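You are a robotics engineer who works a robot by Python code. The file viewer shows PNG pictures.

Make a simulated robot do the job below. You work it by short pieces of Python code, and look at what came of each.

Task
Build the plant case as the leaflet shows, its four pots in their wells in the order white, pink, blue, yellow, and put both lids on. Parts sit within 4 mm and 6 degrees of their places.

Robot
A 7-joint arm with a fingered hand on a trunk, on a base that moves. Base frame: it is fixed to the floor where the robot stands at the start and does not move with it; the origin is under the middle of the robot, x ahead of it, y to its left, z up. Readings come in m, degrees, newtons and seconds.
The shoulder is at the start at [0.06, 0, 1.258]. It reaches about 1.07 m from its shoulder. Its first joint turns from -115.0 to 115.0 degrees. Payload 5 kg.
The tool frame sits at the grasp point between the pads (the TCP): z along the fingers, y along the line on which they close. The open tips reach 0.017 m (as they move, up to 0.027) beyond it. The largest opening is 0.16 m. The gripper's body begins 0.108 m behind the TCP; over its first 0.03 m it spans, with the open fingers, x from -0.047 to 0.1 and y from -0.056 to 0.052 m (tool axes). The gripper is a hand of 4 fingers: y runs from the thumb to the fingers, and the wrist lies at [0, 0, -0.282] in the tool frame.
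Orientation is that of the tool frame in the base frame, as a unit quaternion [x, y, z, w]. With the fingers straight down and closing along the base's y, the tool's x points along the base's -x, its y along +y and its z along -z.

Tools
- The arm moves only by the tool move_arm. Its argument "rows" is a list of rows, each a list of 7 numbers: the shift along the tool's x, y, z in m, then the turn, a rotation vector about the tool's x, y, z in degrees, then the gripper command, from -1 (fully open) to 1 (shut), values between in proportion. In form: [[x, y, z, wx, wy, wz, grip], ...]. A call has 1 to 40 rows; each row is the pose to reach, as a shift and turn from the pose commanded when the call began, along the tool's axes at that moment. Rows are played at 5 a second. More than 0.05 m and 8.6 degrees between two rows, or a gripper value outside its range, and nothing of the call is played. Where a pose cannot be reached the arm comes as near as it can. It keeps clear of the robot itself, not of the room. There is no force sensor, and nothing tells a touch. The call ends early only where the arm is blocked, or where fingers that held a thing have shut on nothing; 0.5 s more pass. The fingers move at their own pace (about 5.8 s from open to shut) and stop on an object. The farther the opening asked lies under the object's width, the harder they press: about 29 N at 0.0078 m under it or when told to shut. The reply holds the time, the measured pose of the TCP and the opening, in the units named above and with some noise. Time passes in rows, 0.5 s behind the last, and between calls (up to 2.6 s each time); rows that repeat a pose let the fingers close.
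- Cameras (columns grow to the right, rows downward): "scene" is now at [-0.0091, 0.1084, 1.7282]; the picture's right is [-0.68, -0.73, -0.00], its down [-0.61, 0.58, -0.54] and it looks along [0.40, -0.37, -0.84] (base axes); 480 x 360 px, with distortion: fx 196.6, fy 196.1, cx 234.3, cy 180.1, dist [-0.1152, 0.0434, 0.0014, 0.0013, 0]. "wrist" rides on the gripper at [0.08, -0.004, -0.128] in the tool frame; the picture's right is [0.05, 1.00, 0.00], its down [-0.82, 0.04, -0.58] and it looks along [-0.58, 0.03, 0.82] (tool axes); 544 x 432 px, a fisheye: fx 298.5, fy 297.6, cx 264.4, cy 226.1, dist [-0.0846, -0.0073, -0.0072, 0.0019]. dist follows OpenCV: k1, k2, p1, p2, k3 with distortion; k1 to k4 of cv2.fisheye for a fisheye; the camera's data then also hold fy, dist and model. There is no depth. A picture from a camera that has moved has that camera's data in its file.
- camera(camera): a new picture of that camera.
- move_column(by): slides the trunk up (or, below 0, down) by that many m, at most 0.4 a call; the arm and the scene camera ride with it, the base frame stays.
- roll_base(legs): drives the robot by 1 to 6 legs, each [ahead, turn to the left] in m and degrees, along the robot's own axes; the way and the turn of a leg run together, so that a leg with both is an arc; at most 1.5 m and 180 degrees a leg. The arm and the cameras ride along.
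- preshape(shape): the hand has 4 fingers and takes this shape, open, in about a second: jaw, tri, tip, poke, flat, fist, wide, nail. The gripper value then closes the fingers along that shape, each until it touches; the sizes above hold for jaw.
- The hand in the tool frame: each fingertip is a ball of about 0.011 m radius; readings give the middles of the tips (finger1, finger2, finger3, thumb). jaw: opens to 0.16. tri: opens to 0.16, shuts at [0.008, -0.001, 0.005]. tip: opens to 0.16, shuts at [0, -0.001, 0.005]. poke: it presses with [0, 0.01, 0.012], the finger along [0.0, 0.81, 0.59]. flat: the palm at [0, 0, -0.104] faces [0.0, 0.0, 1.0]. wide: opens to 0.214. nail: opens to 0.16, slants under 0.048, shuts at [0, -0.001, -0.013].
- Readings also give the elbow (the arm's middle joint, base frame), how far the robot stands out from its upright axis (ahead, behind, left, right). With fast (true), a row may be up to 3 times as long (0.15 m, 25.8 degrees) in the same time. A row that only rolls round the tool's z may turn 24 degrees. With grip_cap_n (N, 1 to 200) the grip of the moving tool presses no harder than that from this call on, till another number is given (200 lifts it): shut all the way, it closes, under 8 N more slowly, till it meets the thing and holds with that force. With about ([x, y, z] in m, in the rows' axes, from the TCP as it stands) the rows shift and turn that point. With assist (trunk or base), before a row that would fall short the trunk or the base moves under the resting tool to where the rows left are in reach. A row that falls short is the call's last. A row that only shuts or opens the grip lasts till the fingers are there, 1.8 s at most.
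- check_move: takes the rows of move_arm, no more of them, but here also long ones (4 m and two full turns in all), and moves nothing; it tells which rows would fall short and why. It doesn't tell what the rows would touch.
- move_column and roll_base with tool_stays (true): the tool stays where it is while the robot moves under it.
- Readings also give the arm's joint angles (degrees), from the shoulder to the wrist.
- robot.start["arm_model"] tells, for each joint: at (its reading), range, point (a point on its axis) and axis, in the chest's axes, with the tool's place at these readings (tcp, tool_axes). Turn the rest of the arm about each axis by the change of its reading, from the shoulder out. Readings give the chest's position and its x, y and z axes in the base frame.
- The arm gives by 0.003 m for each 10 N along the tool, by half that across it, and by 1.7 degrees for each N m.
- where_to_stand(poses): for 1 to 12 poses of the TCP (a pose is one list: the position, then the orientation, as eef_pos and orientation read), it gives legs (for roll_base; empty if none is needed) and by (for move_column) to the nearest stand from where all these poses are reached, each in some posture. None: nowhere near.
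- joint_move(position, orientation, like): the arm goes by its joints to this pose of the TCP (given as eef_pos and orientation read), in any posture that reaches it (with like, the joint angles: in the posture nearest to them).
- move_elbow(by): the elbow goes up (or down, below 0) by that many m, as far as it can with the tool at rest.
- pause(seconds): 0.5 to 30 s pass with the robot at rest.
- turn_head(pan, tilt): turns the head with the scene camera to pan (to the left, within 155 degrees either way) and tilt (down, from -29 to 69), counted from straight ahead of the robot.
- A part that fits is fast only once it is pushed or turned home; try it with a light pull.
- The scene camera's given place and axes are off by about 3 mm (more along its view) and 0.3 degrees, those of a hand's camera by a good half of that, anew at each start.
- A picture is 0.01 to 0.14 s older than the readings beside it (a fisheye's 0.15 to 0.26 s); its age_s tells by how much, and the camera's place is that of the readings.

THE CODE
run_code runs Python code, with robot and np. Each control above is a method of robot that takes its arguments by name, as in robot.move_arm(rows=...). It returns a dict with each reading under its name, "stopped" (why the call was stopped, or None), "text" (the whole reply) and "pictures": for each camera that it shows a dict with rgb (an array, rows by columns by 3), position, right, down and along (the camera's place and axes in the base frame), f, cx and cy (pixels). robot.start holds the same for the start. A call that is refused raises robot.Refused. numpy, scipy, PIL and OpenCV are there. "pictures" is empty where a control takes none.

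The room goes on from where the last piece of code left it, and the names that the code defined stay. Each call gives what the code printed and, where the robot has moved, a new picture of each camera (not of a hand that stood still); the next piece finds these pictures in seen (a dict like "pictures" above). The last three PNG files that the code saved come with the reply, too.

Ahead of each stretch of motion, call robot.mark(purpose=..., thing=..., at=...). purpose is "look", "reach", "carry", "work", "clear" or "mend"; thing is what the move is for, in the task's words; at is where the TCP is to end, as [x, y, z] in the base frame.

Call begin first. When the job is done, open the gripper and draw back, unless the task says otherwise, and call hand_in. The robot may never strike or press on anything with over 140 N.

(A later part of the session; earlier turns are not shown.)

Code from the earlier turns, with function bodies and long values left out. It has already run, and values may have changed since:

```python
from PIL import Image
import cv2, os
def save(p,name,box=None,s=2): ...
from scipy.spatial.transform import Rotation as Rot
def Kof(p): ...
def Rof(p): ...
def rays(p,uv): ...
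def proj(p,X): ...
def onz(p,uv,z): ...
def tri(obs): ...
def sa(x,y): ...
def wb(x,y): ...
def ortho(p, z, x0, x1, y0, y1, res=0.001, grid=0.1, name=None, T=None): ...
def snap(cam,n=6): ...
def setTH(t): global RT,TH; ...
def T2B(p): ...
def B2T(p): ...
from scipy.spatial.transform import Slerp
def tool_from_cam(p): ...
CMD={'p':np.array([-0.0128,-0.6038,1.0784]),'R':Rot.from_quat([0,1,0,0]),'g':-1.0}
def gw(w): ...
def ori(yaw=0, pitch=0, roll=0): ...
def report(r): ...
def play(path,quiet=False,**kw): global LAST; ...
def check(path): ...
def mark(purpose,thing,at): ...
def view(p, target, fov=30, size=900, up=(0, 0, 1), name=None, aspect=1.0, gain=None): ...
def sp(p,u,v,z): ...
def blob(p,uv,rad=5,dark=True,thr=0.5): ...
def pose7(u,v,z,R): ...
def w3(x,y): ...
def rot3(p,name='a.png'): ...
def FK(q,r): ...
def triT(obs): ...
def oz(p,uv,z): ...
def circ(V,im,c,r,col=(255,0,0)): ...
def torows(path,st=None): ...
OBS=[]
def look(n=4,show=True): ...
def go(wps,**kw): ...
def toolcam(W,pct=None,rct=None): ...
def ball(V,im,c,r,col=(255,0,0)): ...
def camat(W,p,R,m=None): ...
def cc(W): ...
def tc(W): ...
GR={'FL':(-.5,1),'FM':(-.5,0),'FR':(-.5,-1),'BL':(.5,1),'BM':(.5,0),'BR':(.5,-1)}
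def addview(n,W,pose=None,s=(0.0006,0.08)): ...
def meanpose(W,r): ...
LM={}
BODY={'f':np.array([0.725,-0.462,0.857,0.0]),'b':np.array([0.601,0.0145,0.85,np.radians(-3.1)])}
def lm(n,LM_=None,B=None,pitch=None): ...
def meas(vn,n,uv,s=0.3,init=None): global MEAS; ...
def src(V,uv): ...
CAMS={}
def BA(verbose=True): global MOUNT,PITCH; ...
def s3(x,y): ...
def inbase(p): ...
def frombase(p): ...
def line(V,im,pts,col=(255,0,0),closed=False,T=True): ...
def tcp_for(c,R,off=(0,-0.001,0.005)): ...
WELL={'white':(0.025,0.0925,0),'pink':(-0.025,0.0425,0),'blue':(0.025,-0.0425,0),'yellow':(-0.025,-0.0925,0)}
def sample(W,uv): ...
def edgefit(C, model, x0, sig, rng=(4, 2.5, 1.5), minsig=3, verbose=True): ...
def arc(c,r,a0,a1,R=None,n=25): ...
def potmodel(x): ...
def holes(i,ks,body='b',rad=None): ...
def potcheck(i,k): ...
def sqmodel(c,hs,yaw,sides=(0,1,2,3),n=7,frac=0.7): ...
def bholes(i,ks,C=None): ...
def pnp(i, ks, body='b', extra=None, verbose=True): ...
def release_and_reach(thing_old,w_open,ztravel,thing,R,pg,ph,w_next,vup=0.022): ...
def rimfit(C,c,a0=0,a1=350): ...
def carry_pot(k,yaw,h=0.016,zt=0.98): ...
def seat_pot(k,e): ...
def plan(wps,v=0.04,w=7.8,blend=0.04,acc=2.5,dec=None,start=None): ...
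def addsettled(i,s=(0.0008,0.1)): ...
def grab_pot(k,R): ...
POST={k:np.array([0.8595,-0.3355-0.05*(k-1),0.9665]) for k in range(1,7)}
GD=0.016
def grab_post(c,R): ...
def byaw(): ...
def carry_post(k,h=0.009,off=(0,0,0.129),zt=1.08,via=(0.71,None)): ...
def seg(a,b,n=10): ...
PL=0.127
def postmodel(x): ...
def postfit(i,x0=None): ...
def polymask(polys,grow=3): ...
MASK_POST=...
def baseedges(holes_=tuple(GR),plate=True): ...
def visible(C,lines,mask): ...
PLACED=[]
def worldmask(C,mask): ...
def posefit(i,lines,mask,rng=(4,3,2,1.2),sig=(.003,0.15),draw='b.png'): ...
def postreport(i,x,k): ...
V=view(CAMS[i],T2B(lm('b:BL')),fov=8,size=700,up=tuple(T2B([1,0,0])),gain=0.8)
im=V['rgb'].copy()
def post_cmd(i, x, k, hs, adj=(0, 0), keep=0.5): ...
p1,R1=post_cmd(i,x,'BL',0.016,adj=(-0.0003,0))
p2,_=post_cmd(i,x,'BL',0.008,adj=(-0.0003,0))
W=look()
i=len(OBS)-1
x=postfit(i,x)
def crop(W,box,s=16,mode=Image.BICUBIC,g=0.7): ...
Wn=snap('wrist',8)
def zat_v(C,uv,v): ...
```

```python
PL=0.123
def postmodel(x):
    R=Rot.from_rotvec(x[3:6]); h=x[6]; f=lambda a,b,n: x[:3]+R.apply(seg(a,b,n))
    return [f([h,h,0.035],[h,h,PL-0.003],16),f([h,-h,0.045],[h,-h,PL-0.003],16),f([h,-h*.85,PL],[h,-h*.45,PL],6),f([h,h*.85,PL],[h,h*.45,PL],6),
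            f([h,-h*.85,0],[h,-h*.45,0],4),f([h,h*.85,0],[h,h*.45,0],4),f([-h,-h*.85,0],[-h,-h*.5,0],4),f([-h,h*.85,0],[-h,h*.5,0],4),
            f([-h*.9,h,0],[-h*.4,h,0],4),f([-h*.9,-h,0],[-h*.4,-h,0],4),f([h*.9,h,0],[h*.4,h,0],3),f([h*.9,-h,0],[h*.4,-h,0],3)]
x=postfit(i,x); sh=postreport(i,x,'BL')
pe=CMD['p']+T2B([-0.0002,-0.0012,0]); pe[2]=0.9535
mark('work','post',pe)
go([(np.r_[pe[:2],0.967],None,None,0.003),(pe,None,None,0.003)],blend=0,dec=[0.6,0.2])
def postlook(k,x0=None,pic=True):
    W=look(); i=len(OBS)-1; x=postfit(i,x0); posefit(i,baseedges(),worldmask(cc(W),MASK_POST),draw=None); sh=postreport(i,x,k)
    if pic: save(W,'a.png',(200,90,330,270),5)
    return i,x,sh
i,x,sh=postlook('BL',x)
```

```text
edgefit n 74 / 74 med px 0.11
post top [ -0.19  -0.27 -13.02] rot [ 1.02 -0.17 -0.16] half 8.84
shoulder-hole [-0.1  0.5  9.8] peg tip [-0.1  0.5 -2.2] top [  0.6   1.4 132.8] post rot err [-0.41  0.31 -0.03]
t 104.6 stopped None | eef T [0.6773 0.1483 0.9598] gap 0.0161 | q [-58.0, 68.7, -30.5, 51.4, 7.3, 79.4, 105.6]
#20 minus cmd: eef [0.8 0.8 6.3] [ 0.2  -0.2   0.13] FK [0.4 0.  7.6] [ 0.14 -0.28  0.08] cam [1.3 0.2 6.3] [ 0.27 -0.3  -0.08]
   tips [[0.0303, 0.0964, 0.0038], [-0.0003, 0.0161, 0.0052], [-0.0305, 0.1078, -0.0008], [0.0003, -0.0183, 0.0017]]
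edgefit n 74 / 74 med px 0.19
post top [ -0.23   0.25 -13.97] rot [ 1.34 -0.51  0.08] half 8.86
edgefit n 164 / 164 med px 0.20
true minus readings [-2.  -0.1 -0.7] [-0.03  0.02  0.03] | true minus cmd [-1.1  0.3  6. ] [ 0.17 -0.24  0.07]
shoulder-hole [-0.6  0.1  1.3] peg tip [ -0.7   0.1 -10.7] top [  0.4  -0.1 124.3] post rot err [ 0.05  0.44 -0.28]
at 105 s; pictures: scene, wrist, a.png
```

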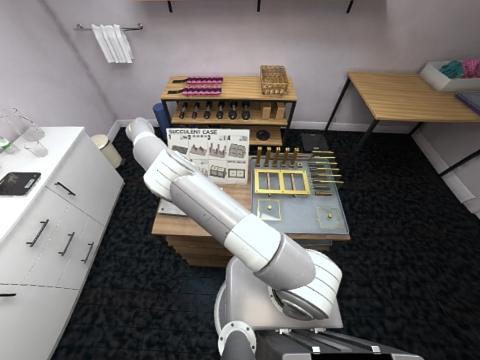

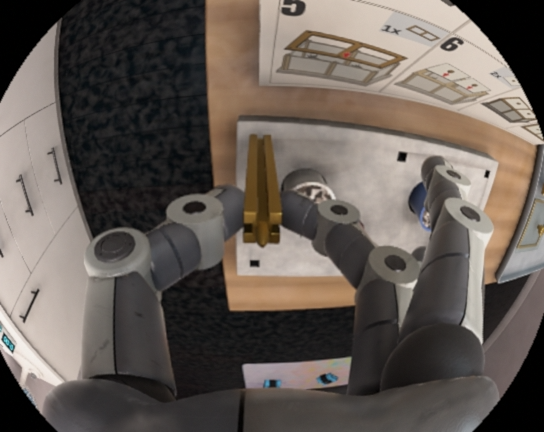

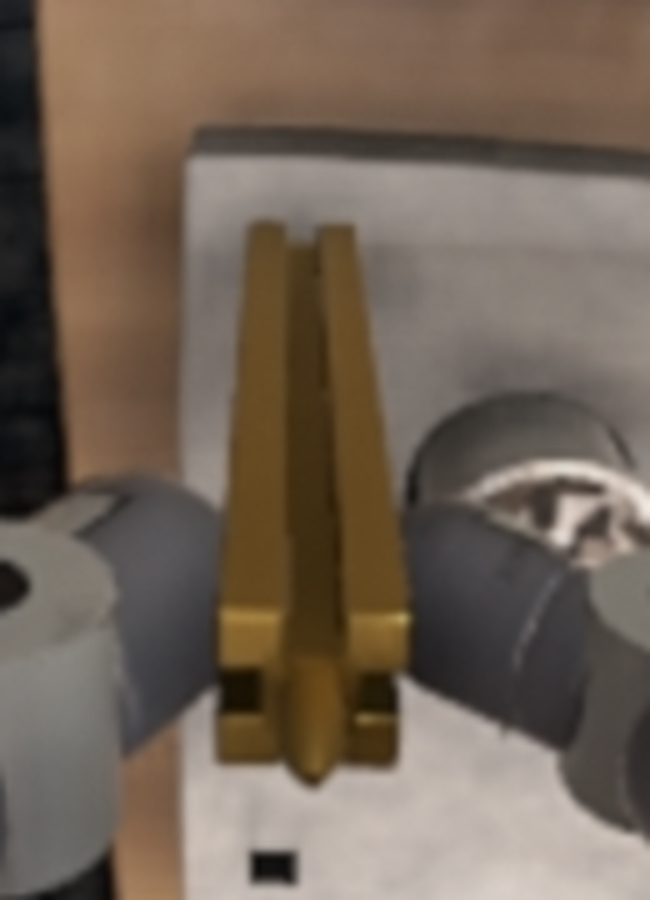

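```python
pe=CMD['p'].copy(); pe[2]=0.966
mark('work','post',pe)
go([(pe,None,None,0.004)],dec=[0.6,0.2],acc=1.5,grip_cap_n=5)
i,x,sh=postlook('BL',x)
```

```text
t 106.1 stopped None | eef T [0.6778 0.148  0.9617] gap 0.0154 | q [-58.0, 68.4, -30.5, 51.4, 7.0, 80.1, 105.5]
#21 minus cmd: eef [ 1.2  0.5 -4.3] [-0.07  0.11  0.01] FK [ 0.6  1.4 -3.8] [-0.01  0.05 -0.06] cam [-1.  -0.3 -3.4] [-0.03 -0.02 -0.04]
   tips [[0.0297, 0.0949, 0.0036], [-0.0005, 0.0186, 0.0063], [-0.0304, 0.0965, 0.0037], [0.0001, -0.0191, 0.0039]]
edgefit n 74 / 74 med px 0.11
post top [  1.24   0.48 -14.08] rot [ 1.57 -0.32 -0.05] half 8.66
edgefit n 165 / 165 med px 0.20
true minus readings [-1.7  0.1 -0.2] [-0.02 -0.01  0.09] | true minus cmd [-1.5  0.6 -4. ] [-0.06  0.04  0.05]
shoulder-hole [0.5 0.2 3.8] peg tip [ 0.4  0.2 -8.2] top [  1.6   0.1 126.8] post rot err [ 0.04  0.51 -0.17]
at 106 s; pictures: scene, wrist, a.png
```

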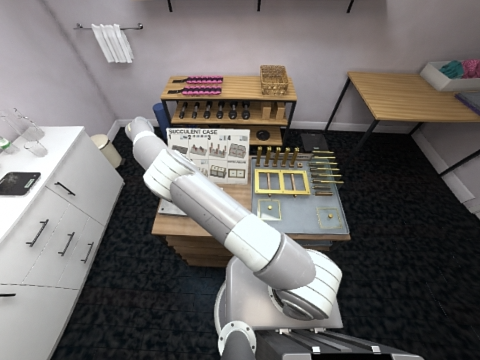

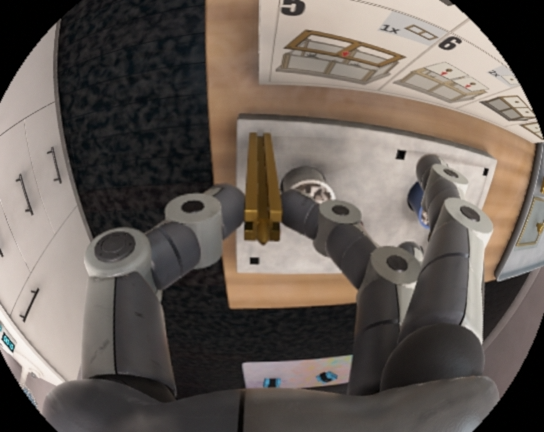

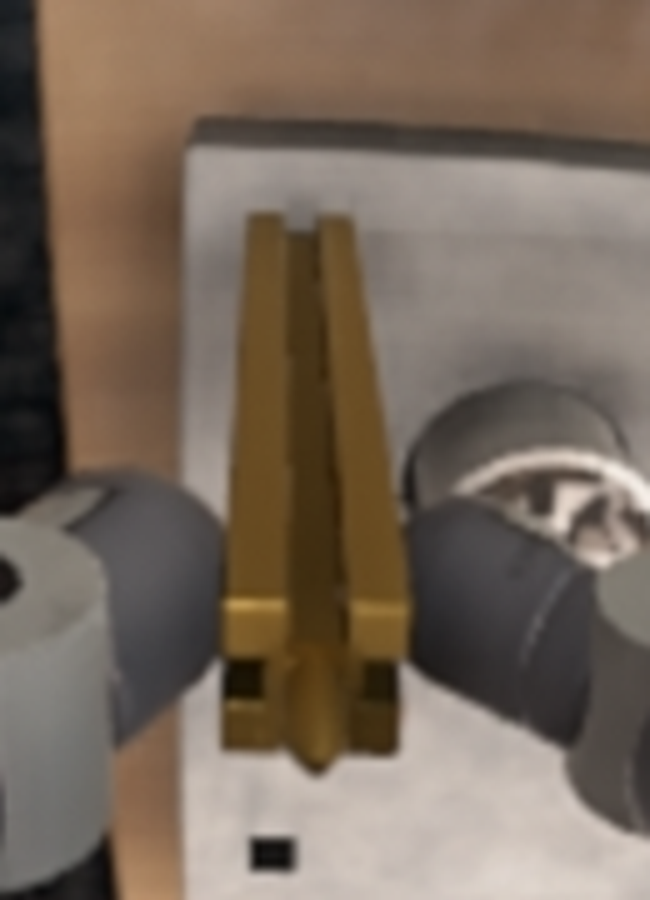

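```python
def postfit(i,x0=None):
    Ct=tc(OBS[i]); x0=np.array(x0 if x0 is not None else [0,-0.0002,-0.0125,0.02,0,0,0.00885]); x0[6]=0.00885
    x=edgefit(Ct,postmodel,x0,[.001,.002,.003,.03,.03,.03,.00005],rng=(4,3,2,1.2),verbose=False)
    print('post top',np.round(x[:3]*1000,2),'rot',np.round(np.degrees(x[3:6]),2),'half',round(x[6]*1000,2)); return x
x=postfit(i); postreport(i,x,'BL')
PLACED.append('BL')
def next_post(k,zt=1.045):
    R=ori(90); pg=tcp_for(POST[k]-[0,0,GD],R,(0,-0.0005,0.005)); ph=pg+[0,0,0.055]; p0=CMD['p'].copy(); t0=B2T(p0)
    mark('clear','post',np.r_[p0[:2],zt])
    play([(p0,CMD['R'],gw(0.038))],grip_cap_n=200,quiet=True); Wr=look(show=False)
    mark('reach','post',pg)
    sl=Slerp([0,1],Rot.concatenate([CMD['R'],R]))
    via=T2B([0.70,-0.36 if k>2 else -0.35,zt])
    go([(np.r_[p0[:2],zt],None,None,0.022),(via,sl(0.75 if k>2 else 0.97),None,0.046),(np.r_[ph[:2],zt],R,None,0.04),(ph,R,None,0.014)],blend=[0.03,0.06 if k>2 else 0.04,0.016])
    return Wr,look()
def topmodel(c,yaw=0,h=0.00885):
    out=[]
    for s in range(4):
        R=Rot.from_euler('z',yaw+s*np.pi/2)
        for sg in (-1,1): out.append(T2B(c+R.apply(seg([h,sg*h*.45,0],[h,sg*h*.85,0],4))))
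    return out
def findpost(W,k):
    C=camat(W,*meanpose(W,W['r'])); c=POST[k]
    y=edgefit(C,lambda y: topmodel(c+[y[0],y[1],0],y[2]),[0,0,0],[.002,.002,.02],rng=(5,3,2,1.2))
    c=c+[y[0],y[1],0]; print('post',k,c,'yaw',round(np.degrees(y[2]),1))
    V=view(C,T2B(c),fov=22,size=500,up=tuple(T2B([1,0,0]))); im=V['rgb'].copy()
    for m in topmodel(c,y[2]): line(V,im,m,T=False)
    Image.fromarray(im).save('a.png'); return c
for k in POST: POST[k]=np.array([0.8593,-0.3348-0.05*(k-1),0.967])
Wr,W=next_post(5); c=findpost(W,5)
j=len(OBS)-2; posefit(j,baseedges(),worldmask(cc(Wr),MASK_POST),draw=None); postreport(j,postfit(j,[0,0,-.009,.025,0,0,.00885]),'BL'); save(Wr,'b.png',(180,90,350,280),4)
```

```text
post top [ -0.07   0.52 -12.22] rot [ 1.58 -0.05 -0.12] half 8.82
shoulder-hole [-0.3  0.1  2. ] peg tip [ -0.3   0.1 -10. ] top [  0.3   0.  125. ] post rot err [ 0.04  0.25 -0.09]
t 113.5 stopped None | eef T [ 0.8591 -0.5329  1.0118] gap 0.0390 | q [-10.7, 64.1, -50.0, 65.9, 23.7, 82.0, 121.1]
#23 minus cmd: eef [0.3 1.9 0.8] [-0.39 -0.15 -0.09] FK [1.  1.9 1. ] [-0.3  -0.16 -0.1 ] cam [0.  1.  0.1] [-0.36 -0.15 -0.21]
   tips [[0.0303, 0.1253, -0.0155], [-0.0001, 0.029, 0.0057], [-0.03, 0.1244, -0.0143], [-0.0001, -0.0318, 0.0046]]
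edgefit n 31 / 32 med px 0.19
post 5 [ 0.8613 -0.5344  0.967 ] yaw 0.8
edgefit n 154 / 155 med px 0.19
true minus readings [-1.4 -0.  -0.3] [0.02 0.06 0.06] | true minus cmd [-0.6  1.4 -2.7] [ 0.   -0.04  0.07]
post top [ -1.69   1.66 -10.5 ] rot [1.71 0.17 0.01] half 8.83
shoulder-hole [-0.5  0.2  1.6] peg tip [ -0.5   0.2 -10.4] top [ -0.6  -0.3 124.6] post rot err [ 0.22 -0.06 -0.21]
at 113 s; pictures: scene, wrist, a.png, b.png
```

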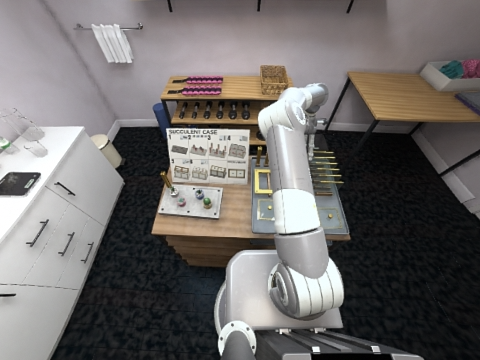

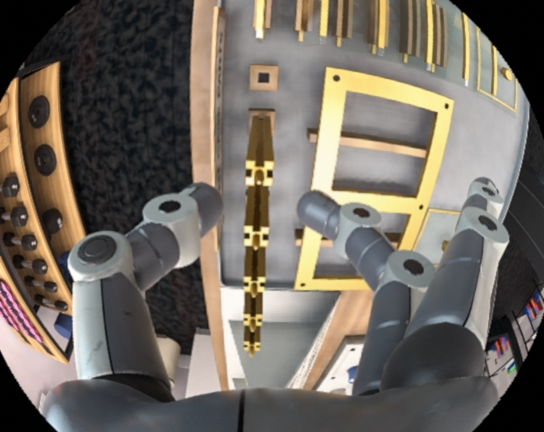

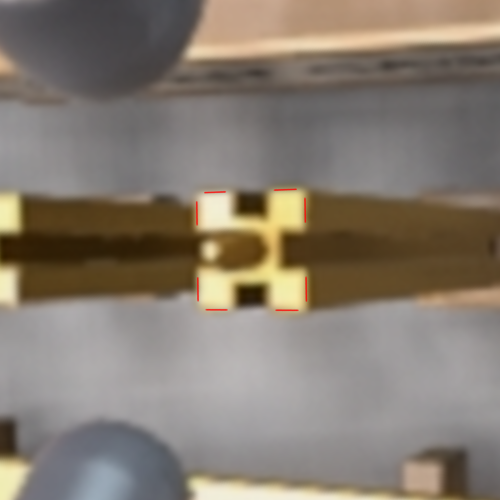

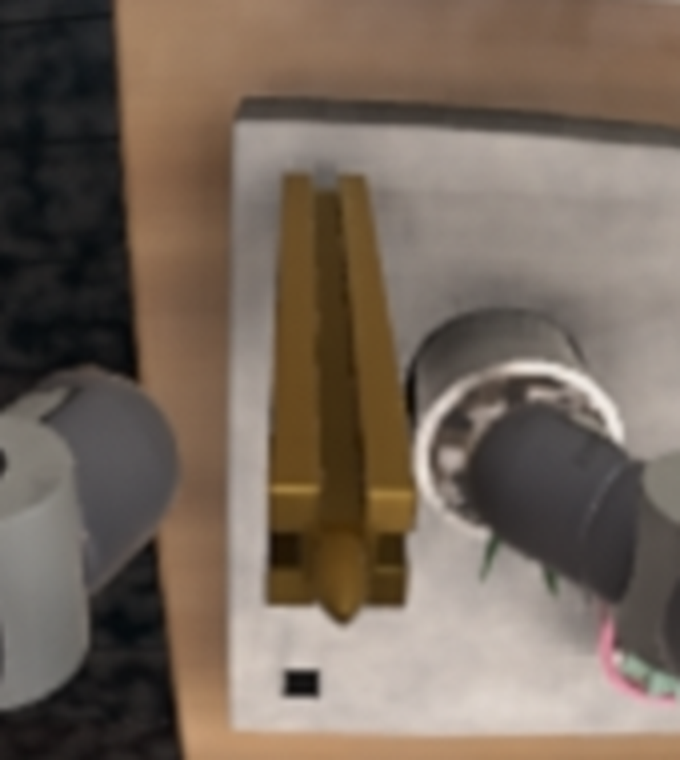

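```python
def cmdframe(W,c,f=0.5):
    d=B2T(meanpose(W,W['r'])[0]-W['cmd'][0]); d[2]=0; return c-f*d
def carry_post(k,h=0.008,off=(0,-0.002,0.128),zt=1.08,roll=-1.0):
    R=ori(180+byaw(),0,roll); c=lm('b:'+k); pe=tcp_for(c+[0,0,h],R,off); p0=CMD['p'].copy(); t0=B2T(p0); te=B2T(pe)
    mark('carry','post',pe-[0,0,h+0.016])
    sl=Slerp([0,1],Rot.concatenate([CMD['R'],R]))
    mid=np.array([0.70,min(t0[1]+0.06,-0.33),zt])
    go([(p0+[0,0,0.018],None,None,0.008),(p0+[0,0,0.085],None,None,0.025),(T2B(mid),sl(0.1 if t0[1]<-0.4 else 0.0),None,0.036),(np.r_[pe[:2],zt],R,None,0.04),(pe,R,None,0.014)],blend=[0,0.03,0.05,0.025],dec=[0.7,0.45,0.25,0.1,0.02])
    return postlook(k)
W=grab_post(cmdframe(W,c),CMD['R']); x=postfit(len(OBS)-1)
assert 0.013<LAST['finger_gap']<0.02 and abs(x[0])<0.003
i,x,sh=carry_post('FL')
```

```text
t 116.2 stopped None | eef T [ 0.8601 -0.5341  0.9551] gap 0.0147 | q [-9.8, 68.4, -48.1, 65.7, 27.5, 77.1, 122.1]
#24 minus cmd: eef [-0.5  1.1 -0.9] [-0.39 -0.15 -0.09] FK [-0.5  1.2  0.4] [-0.32  0.   -0.09] cam [-1.  -0.9  0.1] [-0.31 -0.06 -0.07]
   tips [[0.03, 0.1106, -0.003], [-0.0005, 0.016, 0.0057], [-0.0308, 0.1124, -0.0053], [-0.0002, -0.018, 0.0026]]
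post top [ -0.17  -0.61 -11.18] rot [0.07 0.13 0.24] half 8.8
t 124.1 stopped None | eef T [0.5416 0.1567 0.9819] gap 0.0147 | q [-73.9, 54.7, -31.9, 77.9, 12.0, 66.7, 113.1]
#25 minus cmd: eef [ 1.3  1.3 -3.3] [-0.14 -0.22 -0.03] FK [ 0.2  0.4 -2.8] [-0.13 -0.06 -0.16] cam [ 0.5  0.2 -2.1] [ 0.   -0.17 -0.14]
   tips [[0.0301, 0.1076, -0.0011], [-0.0005, 0.016, 0.0057], [-0.0299, 0.095, 0.0055], [-0.0002, -0.018, 0.0026]]
post top [  1.    -0.01 -12.61] rot [ 1.65 -0.26  0.1 ] half 8.85
edgefit n 181 / 181 med px 0.11
true minus readings [-0.5  0.2  1. ] [0.01 0.05 0.04] | true minus cmd [ 0.1  0.9 -1.8] [-0.08 -0.1  -0.07]
shoulder-hole [ 0.9  2.5 23.9] peg tip [ 0.8  2.7 11.9] top [  1.1   1.3 146.9] post rot err [ 0.59  0.13 -0.18]
at 124 s; pictures: scene, wrist, a.png
```

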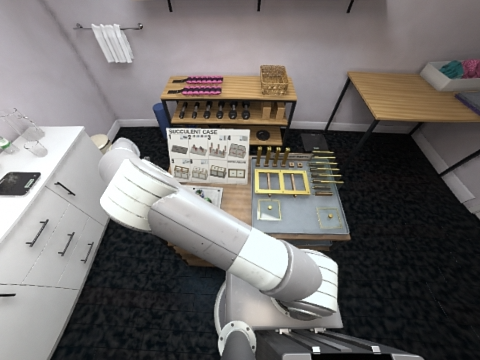

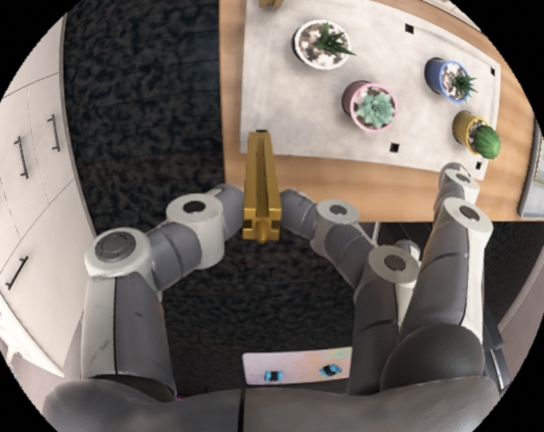

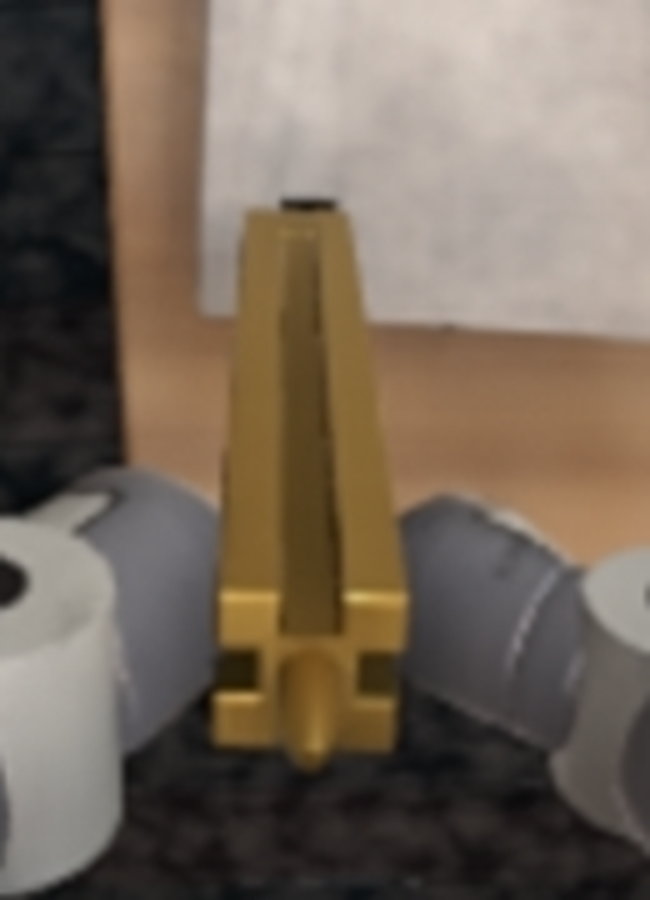

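```python
def insert_post(k,i,x):
    p1,R1=post_cmd(i,x,k,0.0205,adj=(-0.0003,0),keep=1); p2,_=post_cmd(i,x,k,0.010,adj=(-0.0003,0),keep=1)
    mark('carry','post',p2-[0,0,0.008])
    go([(p1,R1,None,0.002),(p2,R1,None,0.0025)],blend=0,dec=[0.6,0.2],acc=1.5)
    i,x,sh=postlook(k,x)
    dz=(OBS[i]['true'][0]-CMD['p'])[2]
    assert sh[2]<0.0135 and np.abs(sh[:2]).max()<0.0016,'peg not in'
    return press_post(k,i,x,sh)
def press_post(k,i,x,sh):
    p,R=OBS[i]['true']; top=B2T(p+R.apply(x[:3]))-lm('b:'+k)
    zs=p[2]-(sh[2]-0.0015)
    pe=CMD['p']-T2B([0.7*(top[0]+0.0002),0.7*top[1],0]); pe[2]=zs-0.0075
    mark('work','post',pe)
    go([(np.r_[pe[:2],zs+0.005],None,None,0.003),(pe,None,None,0.003)],blend=0,dec=[0.6,0.2],acc=1.5)
    i,x,sh=postlook(k,x); a=i
    assert sh[2]<0.003,'not home'
    pe[2]=zs+0.006
    go([(pe,None,None,0.004)],dec=[0.6,0.2],acc=1.5,grip_cap_n=5)
    i,x,sh=postlook(k,x)
    Image.fromarray(np.hstack([crop(OBS[j],(230,110,296,256),7,g=0.9) for j in (a,i)])).save('a.png')
    return i,x,sh
i,x,sh=insert_post('FL',i,x)
```

```text
t 125.9 stopped None | eef T [0.5396 0.1549 0.9689] gap 0.0147 | q [-74.0, 55.9, -31.7, 77.8, 12.4, 65.8, 113.5]
#26 minus cmd: eef [ 0.7  0.8 -2.5] [-0.12 -0.18 -0.32] FK [ 0.2  1.2 -2.1] [-0.07 -0.06 -0.24] cam [-0.8  1.3 -2.8] [ 0.1  -0.08 -0.41]
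   tips [[0.0301, 0.1076, -0.0011], [-0.0005, 0.016, 0.0057], [-0.0299, 0.095, 0.0055], [-0.0002, -0.018, 0.0026]]
post top [  1.36   0.06 -13.27] rot [ 1.96  0.13 -0.08] half 8.84
edgefit n 185 / 185 med px 0.10
true minus readings [-0.8 -1.2  0.4] [-0.    0.04  0.1 ] | true minus cmd [-0.8 -0.1 -2. ] [-0.03 -0.07 -0.22]
shoulder-hole [-0.  -0.3 10.4] peg tip [ 0.  -0.3 -1.6] top [ -0.9  -1.  133.4] post rot err [ 0.33 -0.38  0.04]
t 127.5 stopped None | eef T [0.5397 0.1555 0.9599] gap 0.0154 | q [-73.8, 56.9, -31.4, 77.4, 13.1, 64.8, 113.8]
#27 minus cmd: eef [0.3 0.7 7. ] [ 0.24 -0.24 -0.32] FK [0.1 1.8 8. ] [ 0.17 -0.29 -0.28] cam [0.2 0.6 8.2] [ 0.22 -0.27 -0.37]
   tips [[0.0301, 0.1076, -0.0011], [-0.0005, 0.016, 0.0057], [-0.0299, 0.095, 0.0055], [-0.0001, -0.0164, 0.003]]
post top [  1.43   0.47 -14.55] rot [ 1.51 -0.25 -0.38] half 8.84
edgefit n 158 / 158 med px 0.19
true minus readings [-0.5 -0.7  0.2] [0.01 0.04 0.03] | true minus cmd [-0.3  0.3  7.9] [ 0.22 -0.23 -0.3 ]
shoulder-hole [ 0.4 -0.   3.2] peg tip [ 0.4  0.  -8.8] top [  0.1  -0.3 126.2] post rot err [ 0.16 -0.13  0.27]
Traceback (most recent call last):
  File "code50", line 23, in <module>
    i,x,sh=insert_post('FL',i,x)
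           ~~~~~~~~~~~^^^^^^^^^^
  File "code50", line 9, in insert_post
    return press_post(k,i,x,sh)
  File "code50", line 17, in press_post
    assert sh[2]<0.003,'not home'
           ^^^^^^^^^^^
AssertionError: not home
at 128 s; pictures: scene, wrist, a.png
```

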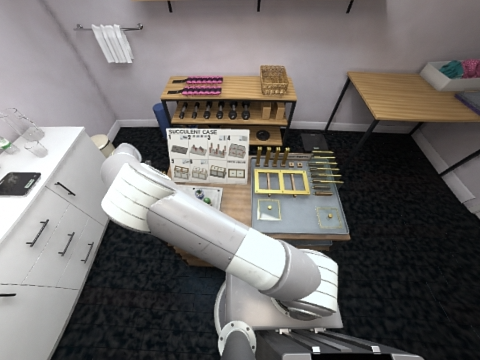

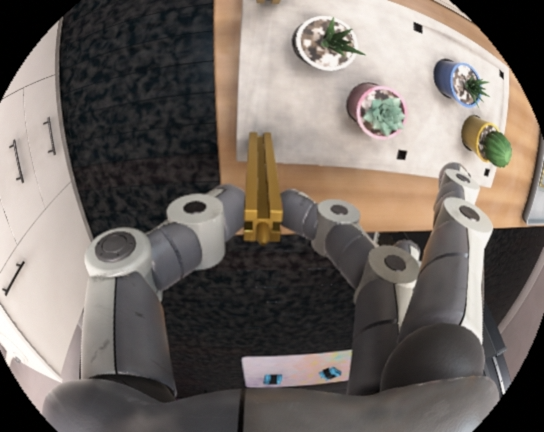

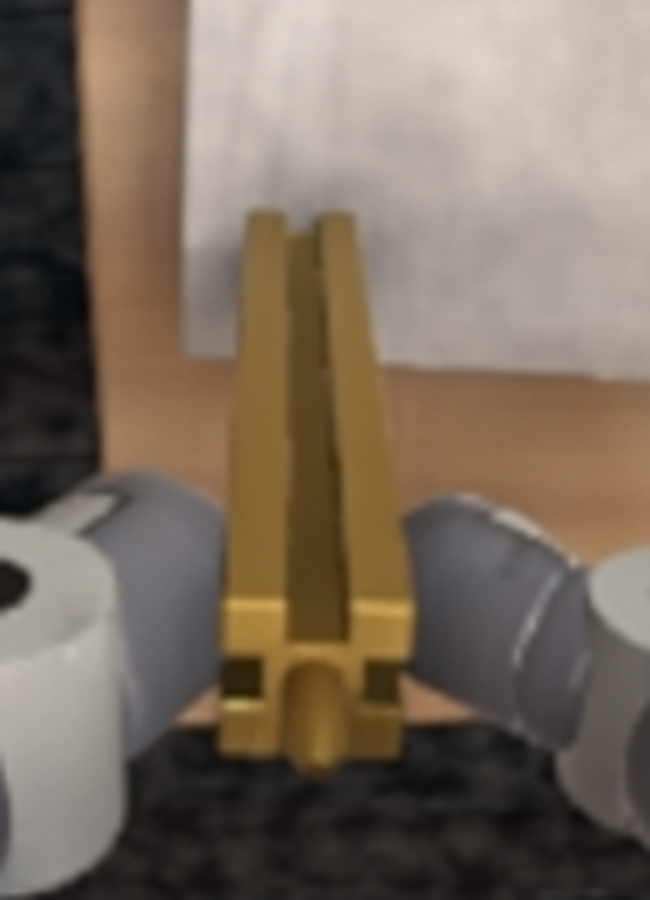

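```python
def postfit(i,x0=None,sx=0.0002):
    Ct=tc(OBS[i]); x0=np.array(x0 if x0 is not None else [0,-0.0002,-0.012,0.025,0,0,0.00885]); x0[6]=0.0089; x0[0]=-0.0001
    x=edgefit(Ct,postmodel,x0,[sx,.002,.004,.03,.03,.03,.0002],rng=(4,3,2,1.2),verbose=False)
    print('post top',np.round(x[:3]*1000,2),'rot',np.round(np.degrees(x[3:6]),2),'half',round(x[6]*1000,2)); return x
for j,k in ((20,'BL'),(21,'BL'),(27,'FL')): x=postfit(j); sh=postreport(j,x,k)
def pull_post(k,a,x,sh):
    pe=CMD['p'].copy(); pe[2]=OBS[a]['true'][0][2]+0.0075
    mark('work','post',pe)
    go([(pe,None,None,0.004)],dec=[0.6,0.2],acc=1.5,grip_cap_n=5)
    i,x,sh=postlook(k,x)
    Image.fromarray(np.hstack([crop(OBS[j],(230,110,296,256),7,g=0.9) for j in (a,i)])).save('a.png')
    print('hand rose',round((OBS[i]['true'][0][2]-OBS[a]['true'][0][2])*1000,1))
    return i,x,sh
def press_post(k,i,x,sh):
    p,R=OBS[i]['true']; top=B2T(p+R.apply(x[:3]))-lm('b:'+k)
    zs=p[2]-(sh[2]-0.0012)
    pe=CMD['p']-T2B([0.7*(top[0]+0.0002),0.7*top[1],0]); pe[2]=zs-0.0075
    mark('work','post',pe)
    go([(np.r_[pe[:2],zs+0.005],None,None,0.003),(pe,None,None,0.003)],blend=0,dec=[0.6,0.2],acc=1.5)
    i,x,sh=postlook(k,x)
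    assert sh[2]<0.0032,'not home'
    return pull_post(k,i,x,sh)
i,x,sh=pull_post('FL',27,x,sh)
```

```text
post top [ -0.09   0.25 -14.18] rot [ 1.33 -0.55  0.07] half 8.85
shoulder-hole [-0.5  0.   1.5] peg tip [ -0.6   0.1 -10.5] top [  0.5  -0.1 124.5] post rot err [ 0.05  0.47 -0.27]
post top [ -0.08   0.52 -12.18] rot [ 1.58 -0.05 -0.1 ] half 8.8
shoulder-hole [-0.3  0.1  1.9] peg tip [ -0.3   0.1 -10.1] top [  0.3   0.  124.9] post rot err [ 0.04  0.24 -0.12]
post top [ -0.06   0.61 -12.42] rot [ 1.61  0.1  -0.08] half 8.94
shoulder-hole [-0.3  0.1  1.1] peg tip [ -0.2   0.1 -10.9] top [ -1.4  -0.4 124.1] post rot err [ 0.24 -0.48 -0.03]
t 129.2 stopped None | eef T [0.5399 0.1559 0.9655] gap 0.0136 | q [-73.8, 56.3, -31.5, 77.6, 12.6, 65.6, 113.6]
#28 minus cmd: eef [ 0.6  1.2 -2.9] [-0.02 -0.05 -0.32] FK [ 0.7  0.2 -2.5] [-0.08  0.04 -0.35] cam [-0.1  0.5 -2.5] [-0.03 -0.06 -0.39]
   tips [[0.0303, 0.1081, -0.002], [0.0, 0.0185, 0.0076], [-0.0295, 0.098, 0.0028], [-0.0007, -0.0188, 0.0038]]
post top [-0.05  0.37 -8.79] rot [1.83 0.29 0.3 ] half 9.0
edgefit n 184 / 185 med px 0.19
true minus readings [-0.7 -0.4 -1.1] [0.04 0.02 0.08] | true minus cmd [-0.3  0.2 -3.7] [-0.01 -0.   -0.27]
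shoulder-hole [-0.4  0.1  1.2] peg tip [ -0.3   0.2 -10.8] top [ -1.4  -0.4 124.2] post rot err [ 0.22 -0.47 -0.38]
hand rose 3.8
at 129 s; pictures: scene, wrist, a.png
```

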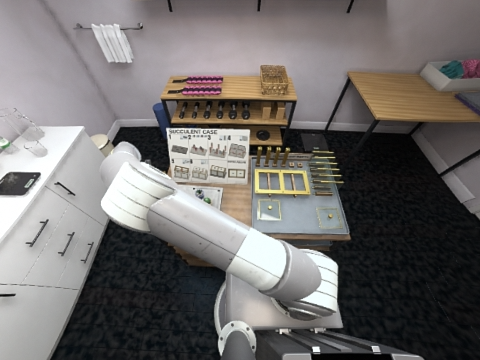

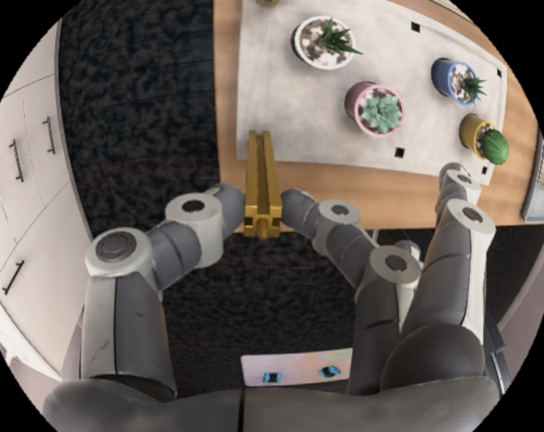

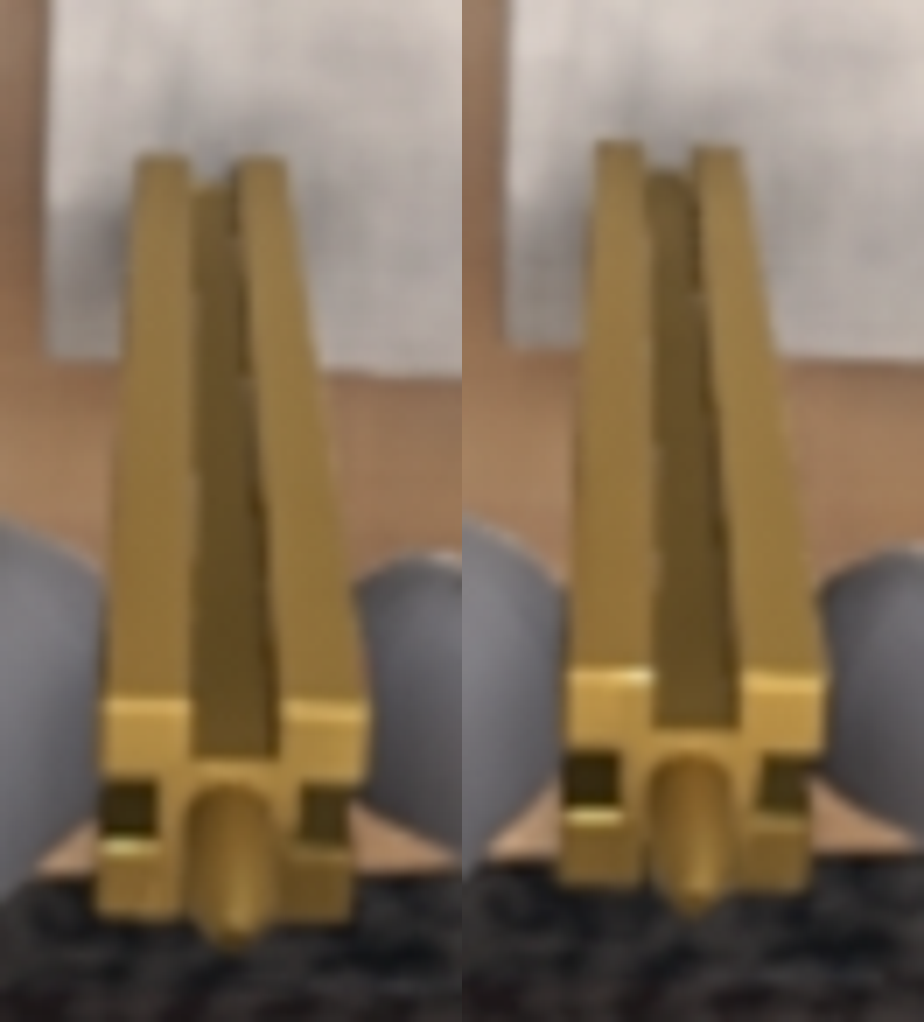

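```python
def released_check(j,k):
    posefit(j,baseedges(),worldmask(cc(OBS[j]),MASK_POST),draw=None); C=CAMS[j]; c=lm('b:'+k)+[0,0,0.1242]
    y=edgefit(C,lambda y: topmodel(c+[y[0],y[1],0],BODY['b'][3]+y[2]),[0,0,0],[.002,.002,.02],rng=(3,2,1.2),verbose=False)
    print('released',k,'top offset mm',np.round(y[:2]*1000,1),'yaw',round(np.degrees(y[2]),1))
def fetch_post(n,kprev,k):
    PLACED.append(kprev)
    Wr,W=next_post(n); released_check(len(OBS)-2,kprev); c=findpost(W,n)
    assert np.abs(c-POST[n]).max()<0.004
    W=grab_post(cmdframe(W,c),CMD['R']); x=postfit(len(OBS)-1,sx=0.001)
    assert 0.012<LAST['finger_gap']<0.02 and abs(x[0])<0.003
    return carry_post(k,off=(0,-0.0036,0.128),roll=-1.5)
i,x,sh=fetch_post(4,'FL','BM')
```

```text
t 136.7 stopped None | eef T [ 0.8581 -0.4841  1.0111] gap 0.0363 | q [-16.0, 63.2, -50.7, 68.9, 24.5, 81.0, 124.1]
#30 minus cmd: eef [-0.7  0.7  0.1] [-0.35  0.1   0.16] FK [-1.2 -0.3  0.3] [-0.3   0.01  0.04] cam [ 0.3 -0.2 -0.5] [-0.31 -0.12  0.11]
   tips [[0.0298, 0.1248, -0.0144], [0.0003, 0.029, 0.0074], [-0.0303, 0.1248, -0.0151], [-0.0001, -0.0325, 0.0038]]
edgefit n 185 / 185 med px 0.19
true minus readings [-0.7  0.5 -0.9] [ 0.06 -0.    0.06] | true minus cmd [-0.3  0.3 -1.7] [ 0.02 -0.02 -0.26]
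released FL top offset mm [-1.4 -0.2] yaw 0.9
edgefit n 32 / 32 med px 0.20
post 4 [ 0.86   -0.4856  0.967 ] yaw -0.3
t 139.5 stopped None | eef T [ 0.8601 -0.4829  0.955 ] gap 0.0154 | q [-15.0, 67.7, -48.7, 68.2, 28.4, 76.4, 125.1]
#31 minus cmd: eef [ 0.4  2.7 -1. ] [-0.28  0.2   0.16] FK [0.2 1.2 0. ] [-0.26  0.15  0.13] cam [-0.3  0.5  0. ] [-0.34  0.04  0.07]
   tips [[0.0293, 0.108, -0.0031], [0.0002, 0.0151, 0.0049], [-0.0298, 0.1079, -0.0021], [0.0004, -0.0187, 0.0031]]
post top [  0.05  -1.17 -11.8 ] rot [-0.05  0.28  0.58] half 8.76
t 146.4 stopped None | eef T [0.6671 0.0146 0.9837] gap 0.0154 | q [-58.0, 52.3, -31.6, 82.7, 11.7, 64.0, 97.2]
#32 minus cmd: eef [-0.3  1.5 -1.6] [-0.16  0.14 -0.26] FK [ 0.1 -0.7 -2.3] [-0.24  0.18 -0.44] cam [-1.4  1.1 -1.1] [-0.1   0.16 -0.47]
   tips [[0.0297, 0.095, 0.004], [0.0002, 0.0151, 0.0049], [-0.0303, 0.0968, 0.0039], [0.0004, -0.0187, 0.0031]]
post top [ -0.04  -0.47 -11.44] rot [1.66 0.1  0.77] half 8.93
edgefit n 138 / 139 med px 0.10
true minus readings [-1.1  0.7 -0.3] [-0.01 -0.01  0.05] | true minus cmd [-1.6  1.3 -2. ] [-0.18  0.15 -0.34]
shoulder-hole [-1.7  1.8 22.5] peg tip [-1.7  1.8 10.5] top [ -1.6   1.9 145.5] post rot err [-0.03  0.03 -1.11]
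at 146 s; pictures: scene, wrist, a.png
```

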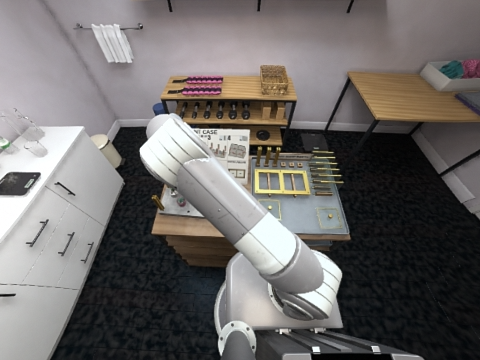

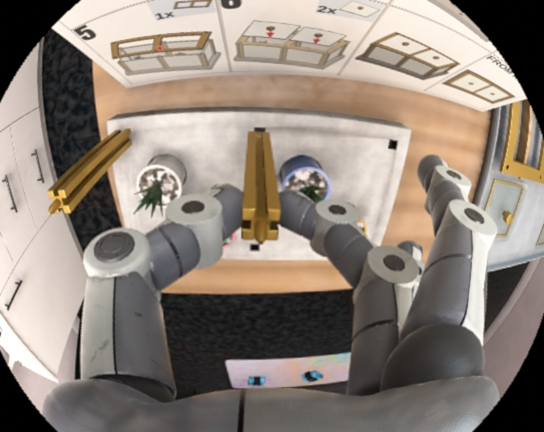

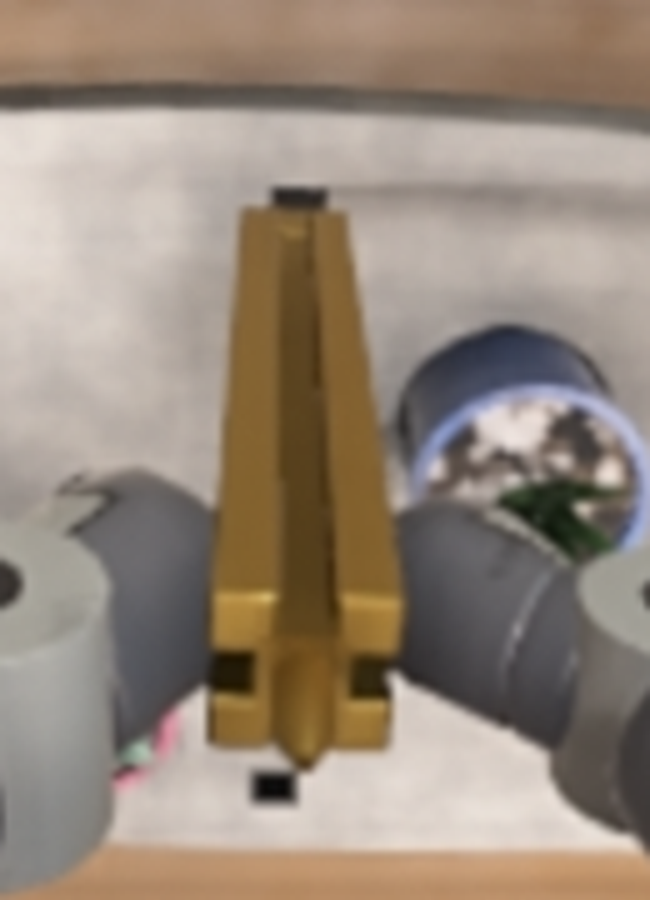

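```python
i,x,sh=insert_post('BM',i,x)
```

```text
t 148.1 stopped None | eef T [0.6693 0.0122 0.9724] gap 0.0154 | q [-57.4, 53.0, -30.8, 82.7, 12.1, 62.7, 95.8]
#33 minus cmd: eef [ 0.5  1.  -0.3] [-0.07  0.2   0.03] FK [0.1 0.5 0.6] [-0.17  0.14  0.19] cam [-1.6  1.7 -0.2] [-0.04  0.21  0.05]
   tips [[0.0297, 0.095, 0.004], [0.0002, 0.0151, 0.0049], [-0.0303, 0.0968, 0.0039], [0.0004, -0.0187, 0.0031]]
post top [ -0.08  -0.34 -11.87] rot [ 1.93 -0.09  1.03] half 8.88
edgefit n 153 / 155 med px 0.10
true minus readings [-0.6 -0.6 -0.4] [-0.05 -0.1   0.04] | true minus cmd [-0.9  0.5 -0.3] [-0.14  0.08  0.13]
shoulder-hole [ 0.1 -0.3 12. ] peg tip [ 0.1 -0.2  0. ] top [  0.4  -1.  135. ] post rot err [0.33 0.11 0.2 ]
t 149.8 stopped None | eef T [0.6679 0.0134 0.96  ] gap 0.0156 | q [-58.0, 54.6, -31.7, 82.6, 14.3, 61.7, 95.2]
#34 minus cmd: eef [-0.5  1.5  5.9] [-0.02 -0.14  0.15] FK [-1.   0.4  5.5] [-0.12 -0.05  0.08] cam [-0.9  0.8  7. ] [-0.06 -0.13 -0.05]
   tips [[0.0297, 0.095, 0.004], [0.0, 0.0165, 0.0052], [-0.0303, 0.0968, 0.0039], [-0.0005, -0.0183, 0.0035]]
post top [ -0.06  -0.08 -12.57] rot [ 1.54 -0.1   0.62] half 8.91
edgefit n 149 / 149 med px 0.11
true minus readings [-0.9  0.3  0.2] [ 0.02 -0.01  0.07] | true minus cmd [-1.7  1.2  6.4] [-0.05 -0.12  0.13]
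shoulder-hole [-0.7  0.2  0.8] peg tip [ -0.7   0.2 -11.2] top [ -0.8   0.2 123.8] post rot err [ 0.03 -0.06  0.61]
t 151.3 stopped None | eef T [0.6682 0.0142 0.9655] gap 0.0133 | q [-58.1, 54.1, -31.8, 82.6, 13.7, 62.5, 95.2]
#35 minus cmd: eef [-0.2  2.3 -2.4] [-0.28  0.05  0.03] FK [-0.5  1.7 -3.7] [-0.25  0.21  0.07] cam [-0.4  1.2 -3.1] [-0.25  0.14  0.02]
   tips [[0.0297, 0.095, 0.004], [-0.0003, 0.0166, 0.0075], [-0.0297, 0.0949, 0.0037], [0.0002, -0.0199, 0.0045]]
post top [-0.04 -0.12 -9.61] rot [1.78 0.25 0.43] half 8.9
edgefit n 152 / 154 med px 0.10
true minus readings [-1.2 -0.6 -0.4] [ 0.03 -0.02  0.06] | true minus cmd [-1.6  1.1 -3.5] [-0.23  0.11  0.1 ]
shoulder-hole [-0.3  0.2  1.8] peg tip [ -0.2   0.2 -10.2] top [ -0.7   0.1 124.8] post rot err [ 0.06 -0.19  0.77]
hand rose 4.0
at 151 s; pictures: scene, wrist, a.png
```

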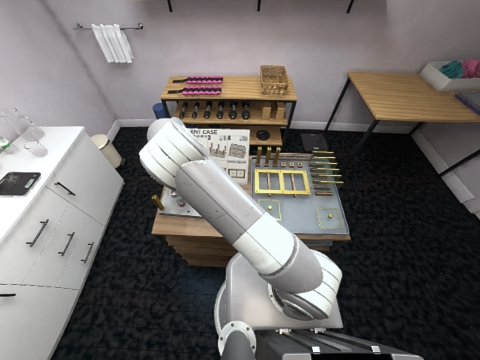

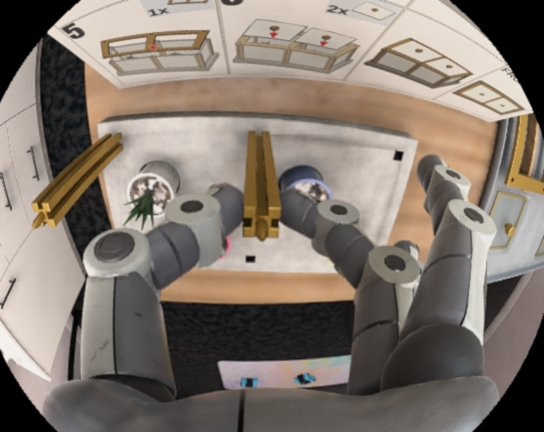

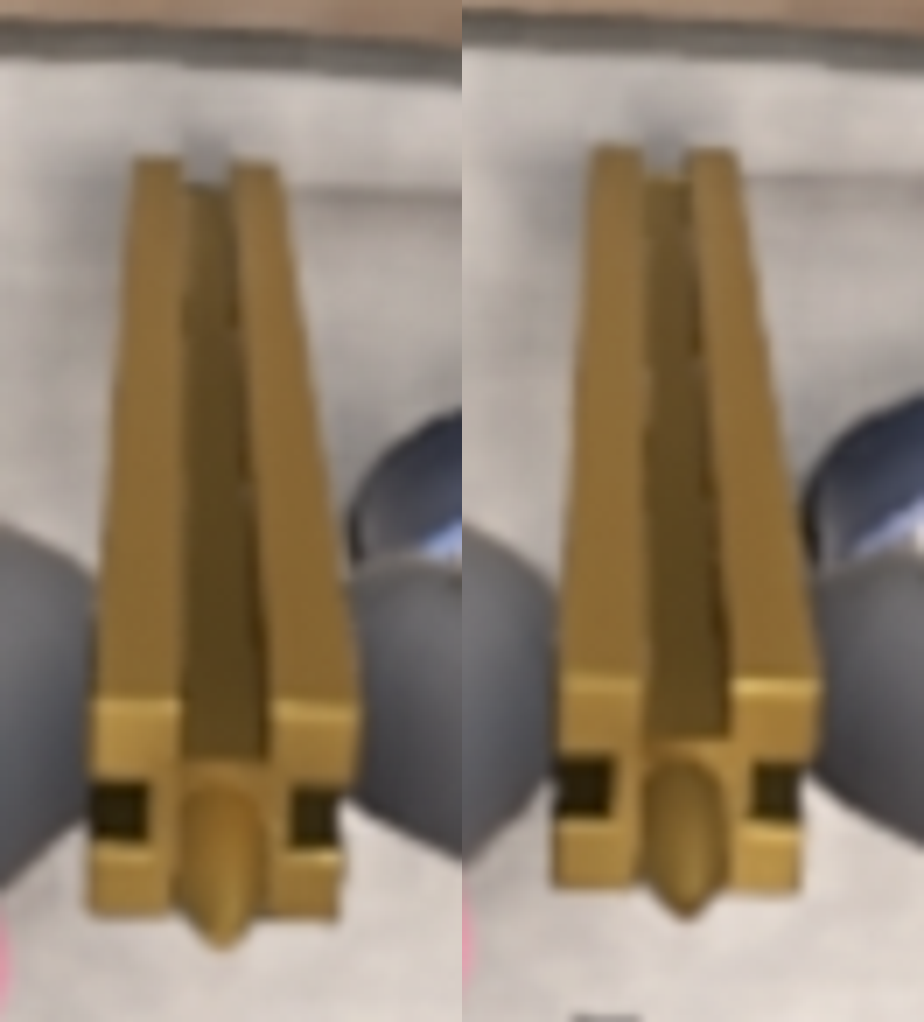

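```python
i,x,sh=fetch_post(3,'BM','FM')
C=CAMS[i]; V=view(C,T2B(lm('b:FL')+[0,0,0.08]),fov=24,size=800,aspect=1.4,up=tuple(T2B([1,0,0]))); im=V['rgb'].copy()
for m in topmodel(lm('b:FL')+[0,0,0.1242],BODY['b'][3])+topmodel(lm('b:FL'),BODY['b'][3]): line(V,im,m,T=False)
Image.fromarray(im).save('b.png')
```

```text
t 157.7 stopped None | eef T [ 0.8576 -0.4336  1.0105] gap 0.0377 | q [-20.9, 62.7, -51.0, 70.5, 24.9, 80.3, 128.0]
#37 minus cmd: eef [-1.2  1.2 -0.5] [-0.25  0.04  0.  ] FK [-1.2  0.9 -1.4] [-0.37  0.03 -0.  ] cam [-0.7  1.3 -1.1] [-0.37 -0.08  0.03]
   tips [[0.031, 0.1253, -0.0156], [-0.0003, 0.03, 0.0065], [-0.0301, 0.1246, -0.0152], [-0.0002, -0.032, 0.0039]]
edgefit n 144 / 146 med px 0.10
true minus readings [-1.1  0.1 -0.1] [0.01 0.01 0.07] | true minus cmd [-0.9  1.6 -1.7] [-0.21  0.14  0.12]
released BM top offset mm [-1.4  0.2] yaw 1.5
edgefit n 24 / 32 med px 0.08
post 3 [ 0.8614 -0.4349  0.967 ] yaw -0.4
t 160.4 stopped None | eef T [ 0.8614 -0.4366  0.9548] gap 0.0153 | q [-19.5, 67.4, -49.0, 69.3, 28.8, 75.9, 128.9]
#38 minus cmd: eef [-0.  -1.1 -1.2] [-0.28  0.2   0.  ] FK [ 0.2 -0.5 -1.1] [-0.41  0.09  0.03] cam [ 0.3 -1.3  0.6] [-0.44  0.06 -0.03]
   tips [[0.0301, 0.1083, -0.0022], [0.0002, 0.0149, 0.0051], [-0.0299, 0.1079, -0.0013], [0.0003, -0.0188, 0.0038]]
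post top [ -0.41  -1.64 -13.74] rot [-0.71  0.25  0.33] half 8.72
t 167.2 stopped None | eef T [0.5321 0.0215 0.9853] gap 0.0153 | q [-73.4, 42.5, -34.1, 103.3, 17.1, 52.8, 104.7]
#39 minus cmd: eef [-0.8  1.1  0. ] [ 0.05  0.29 -0.03] FK [-0.4  0.8 -2.1] [ 0.02  0.19 -0.1 ] cam [-0.1  0.2 -1.8] [ 0.16  0.08 -0.15]
   tips [[0.0299, 0.0999, 0.0028], [0.0002, 0.0149, 0.0051], [-0.0304, 0.0991, 0.0023], [0.0003, -0.0188, 0.0038]]
post top [ -0.13  -0.67 -14.58] rot [ 1.4   0.43 -0.24] half 8.64
edgefit n 146 / 146 med px 0.10
true minus readings [-0.1  0.1  0.9] [-0.13  0.   -0.  ] | true minus cmd [-0.5  0.8 -0.4] [-0.05  0.19 -0.1 ]
shoulder-hole [-0.1  1.2 27.2] peg tip [-0.   1.2 15.2] top [ -0.5   1.6 150.2] post rot err [-0.18 -0.22  0.15]
at 167 s; pictures: scene, wrist, a.png, b.png
```

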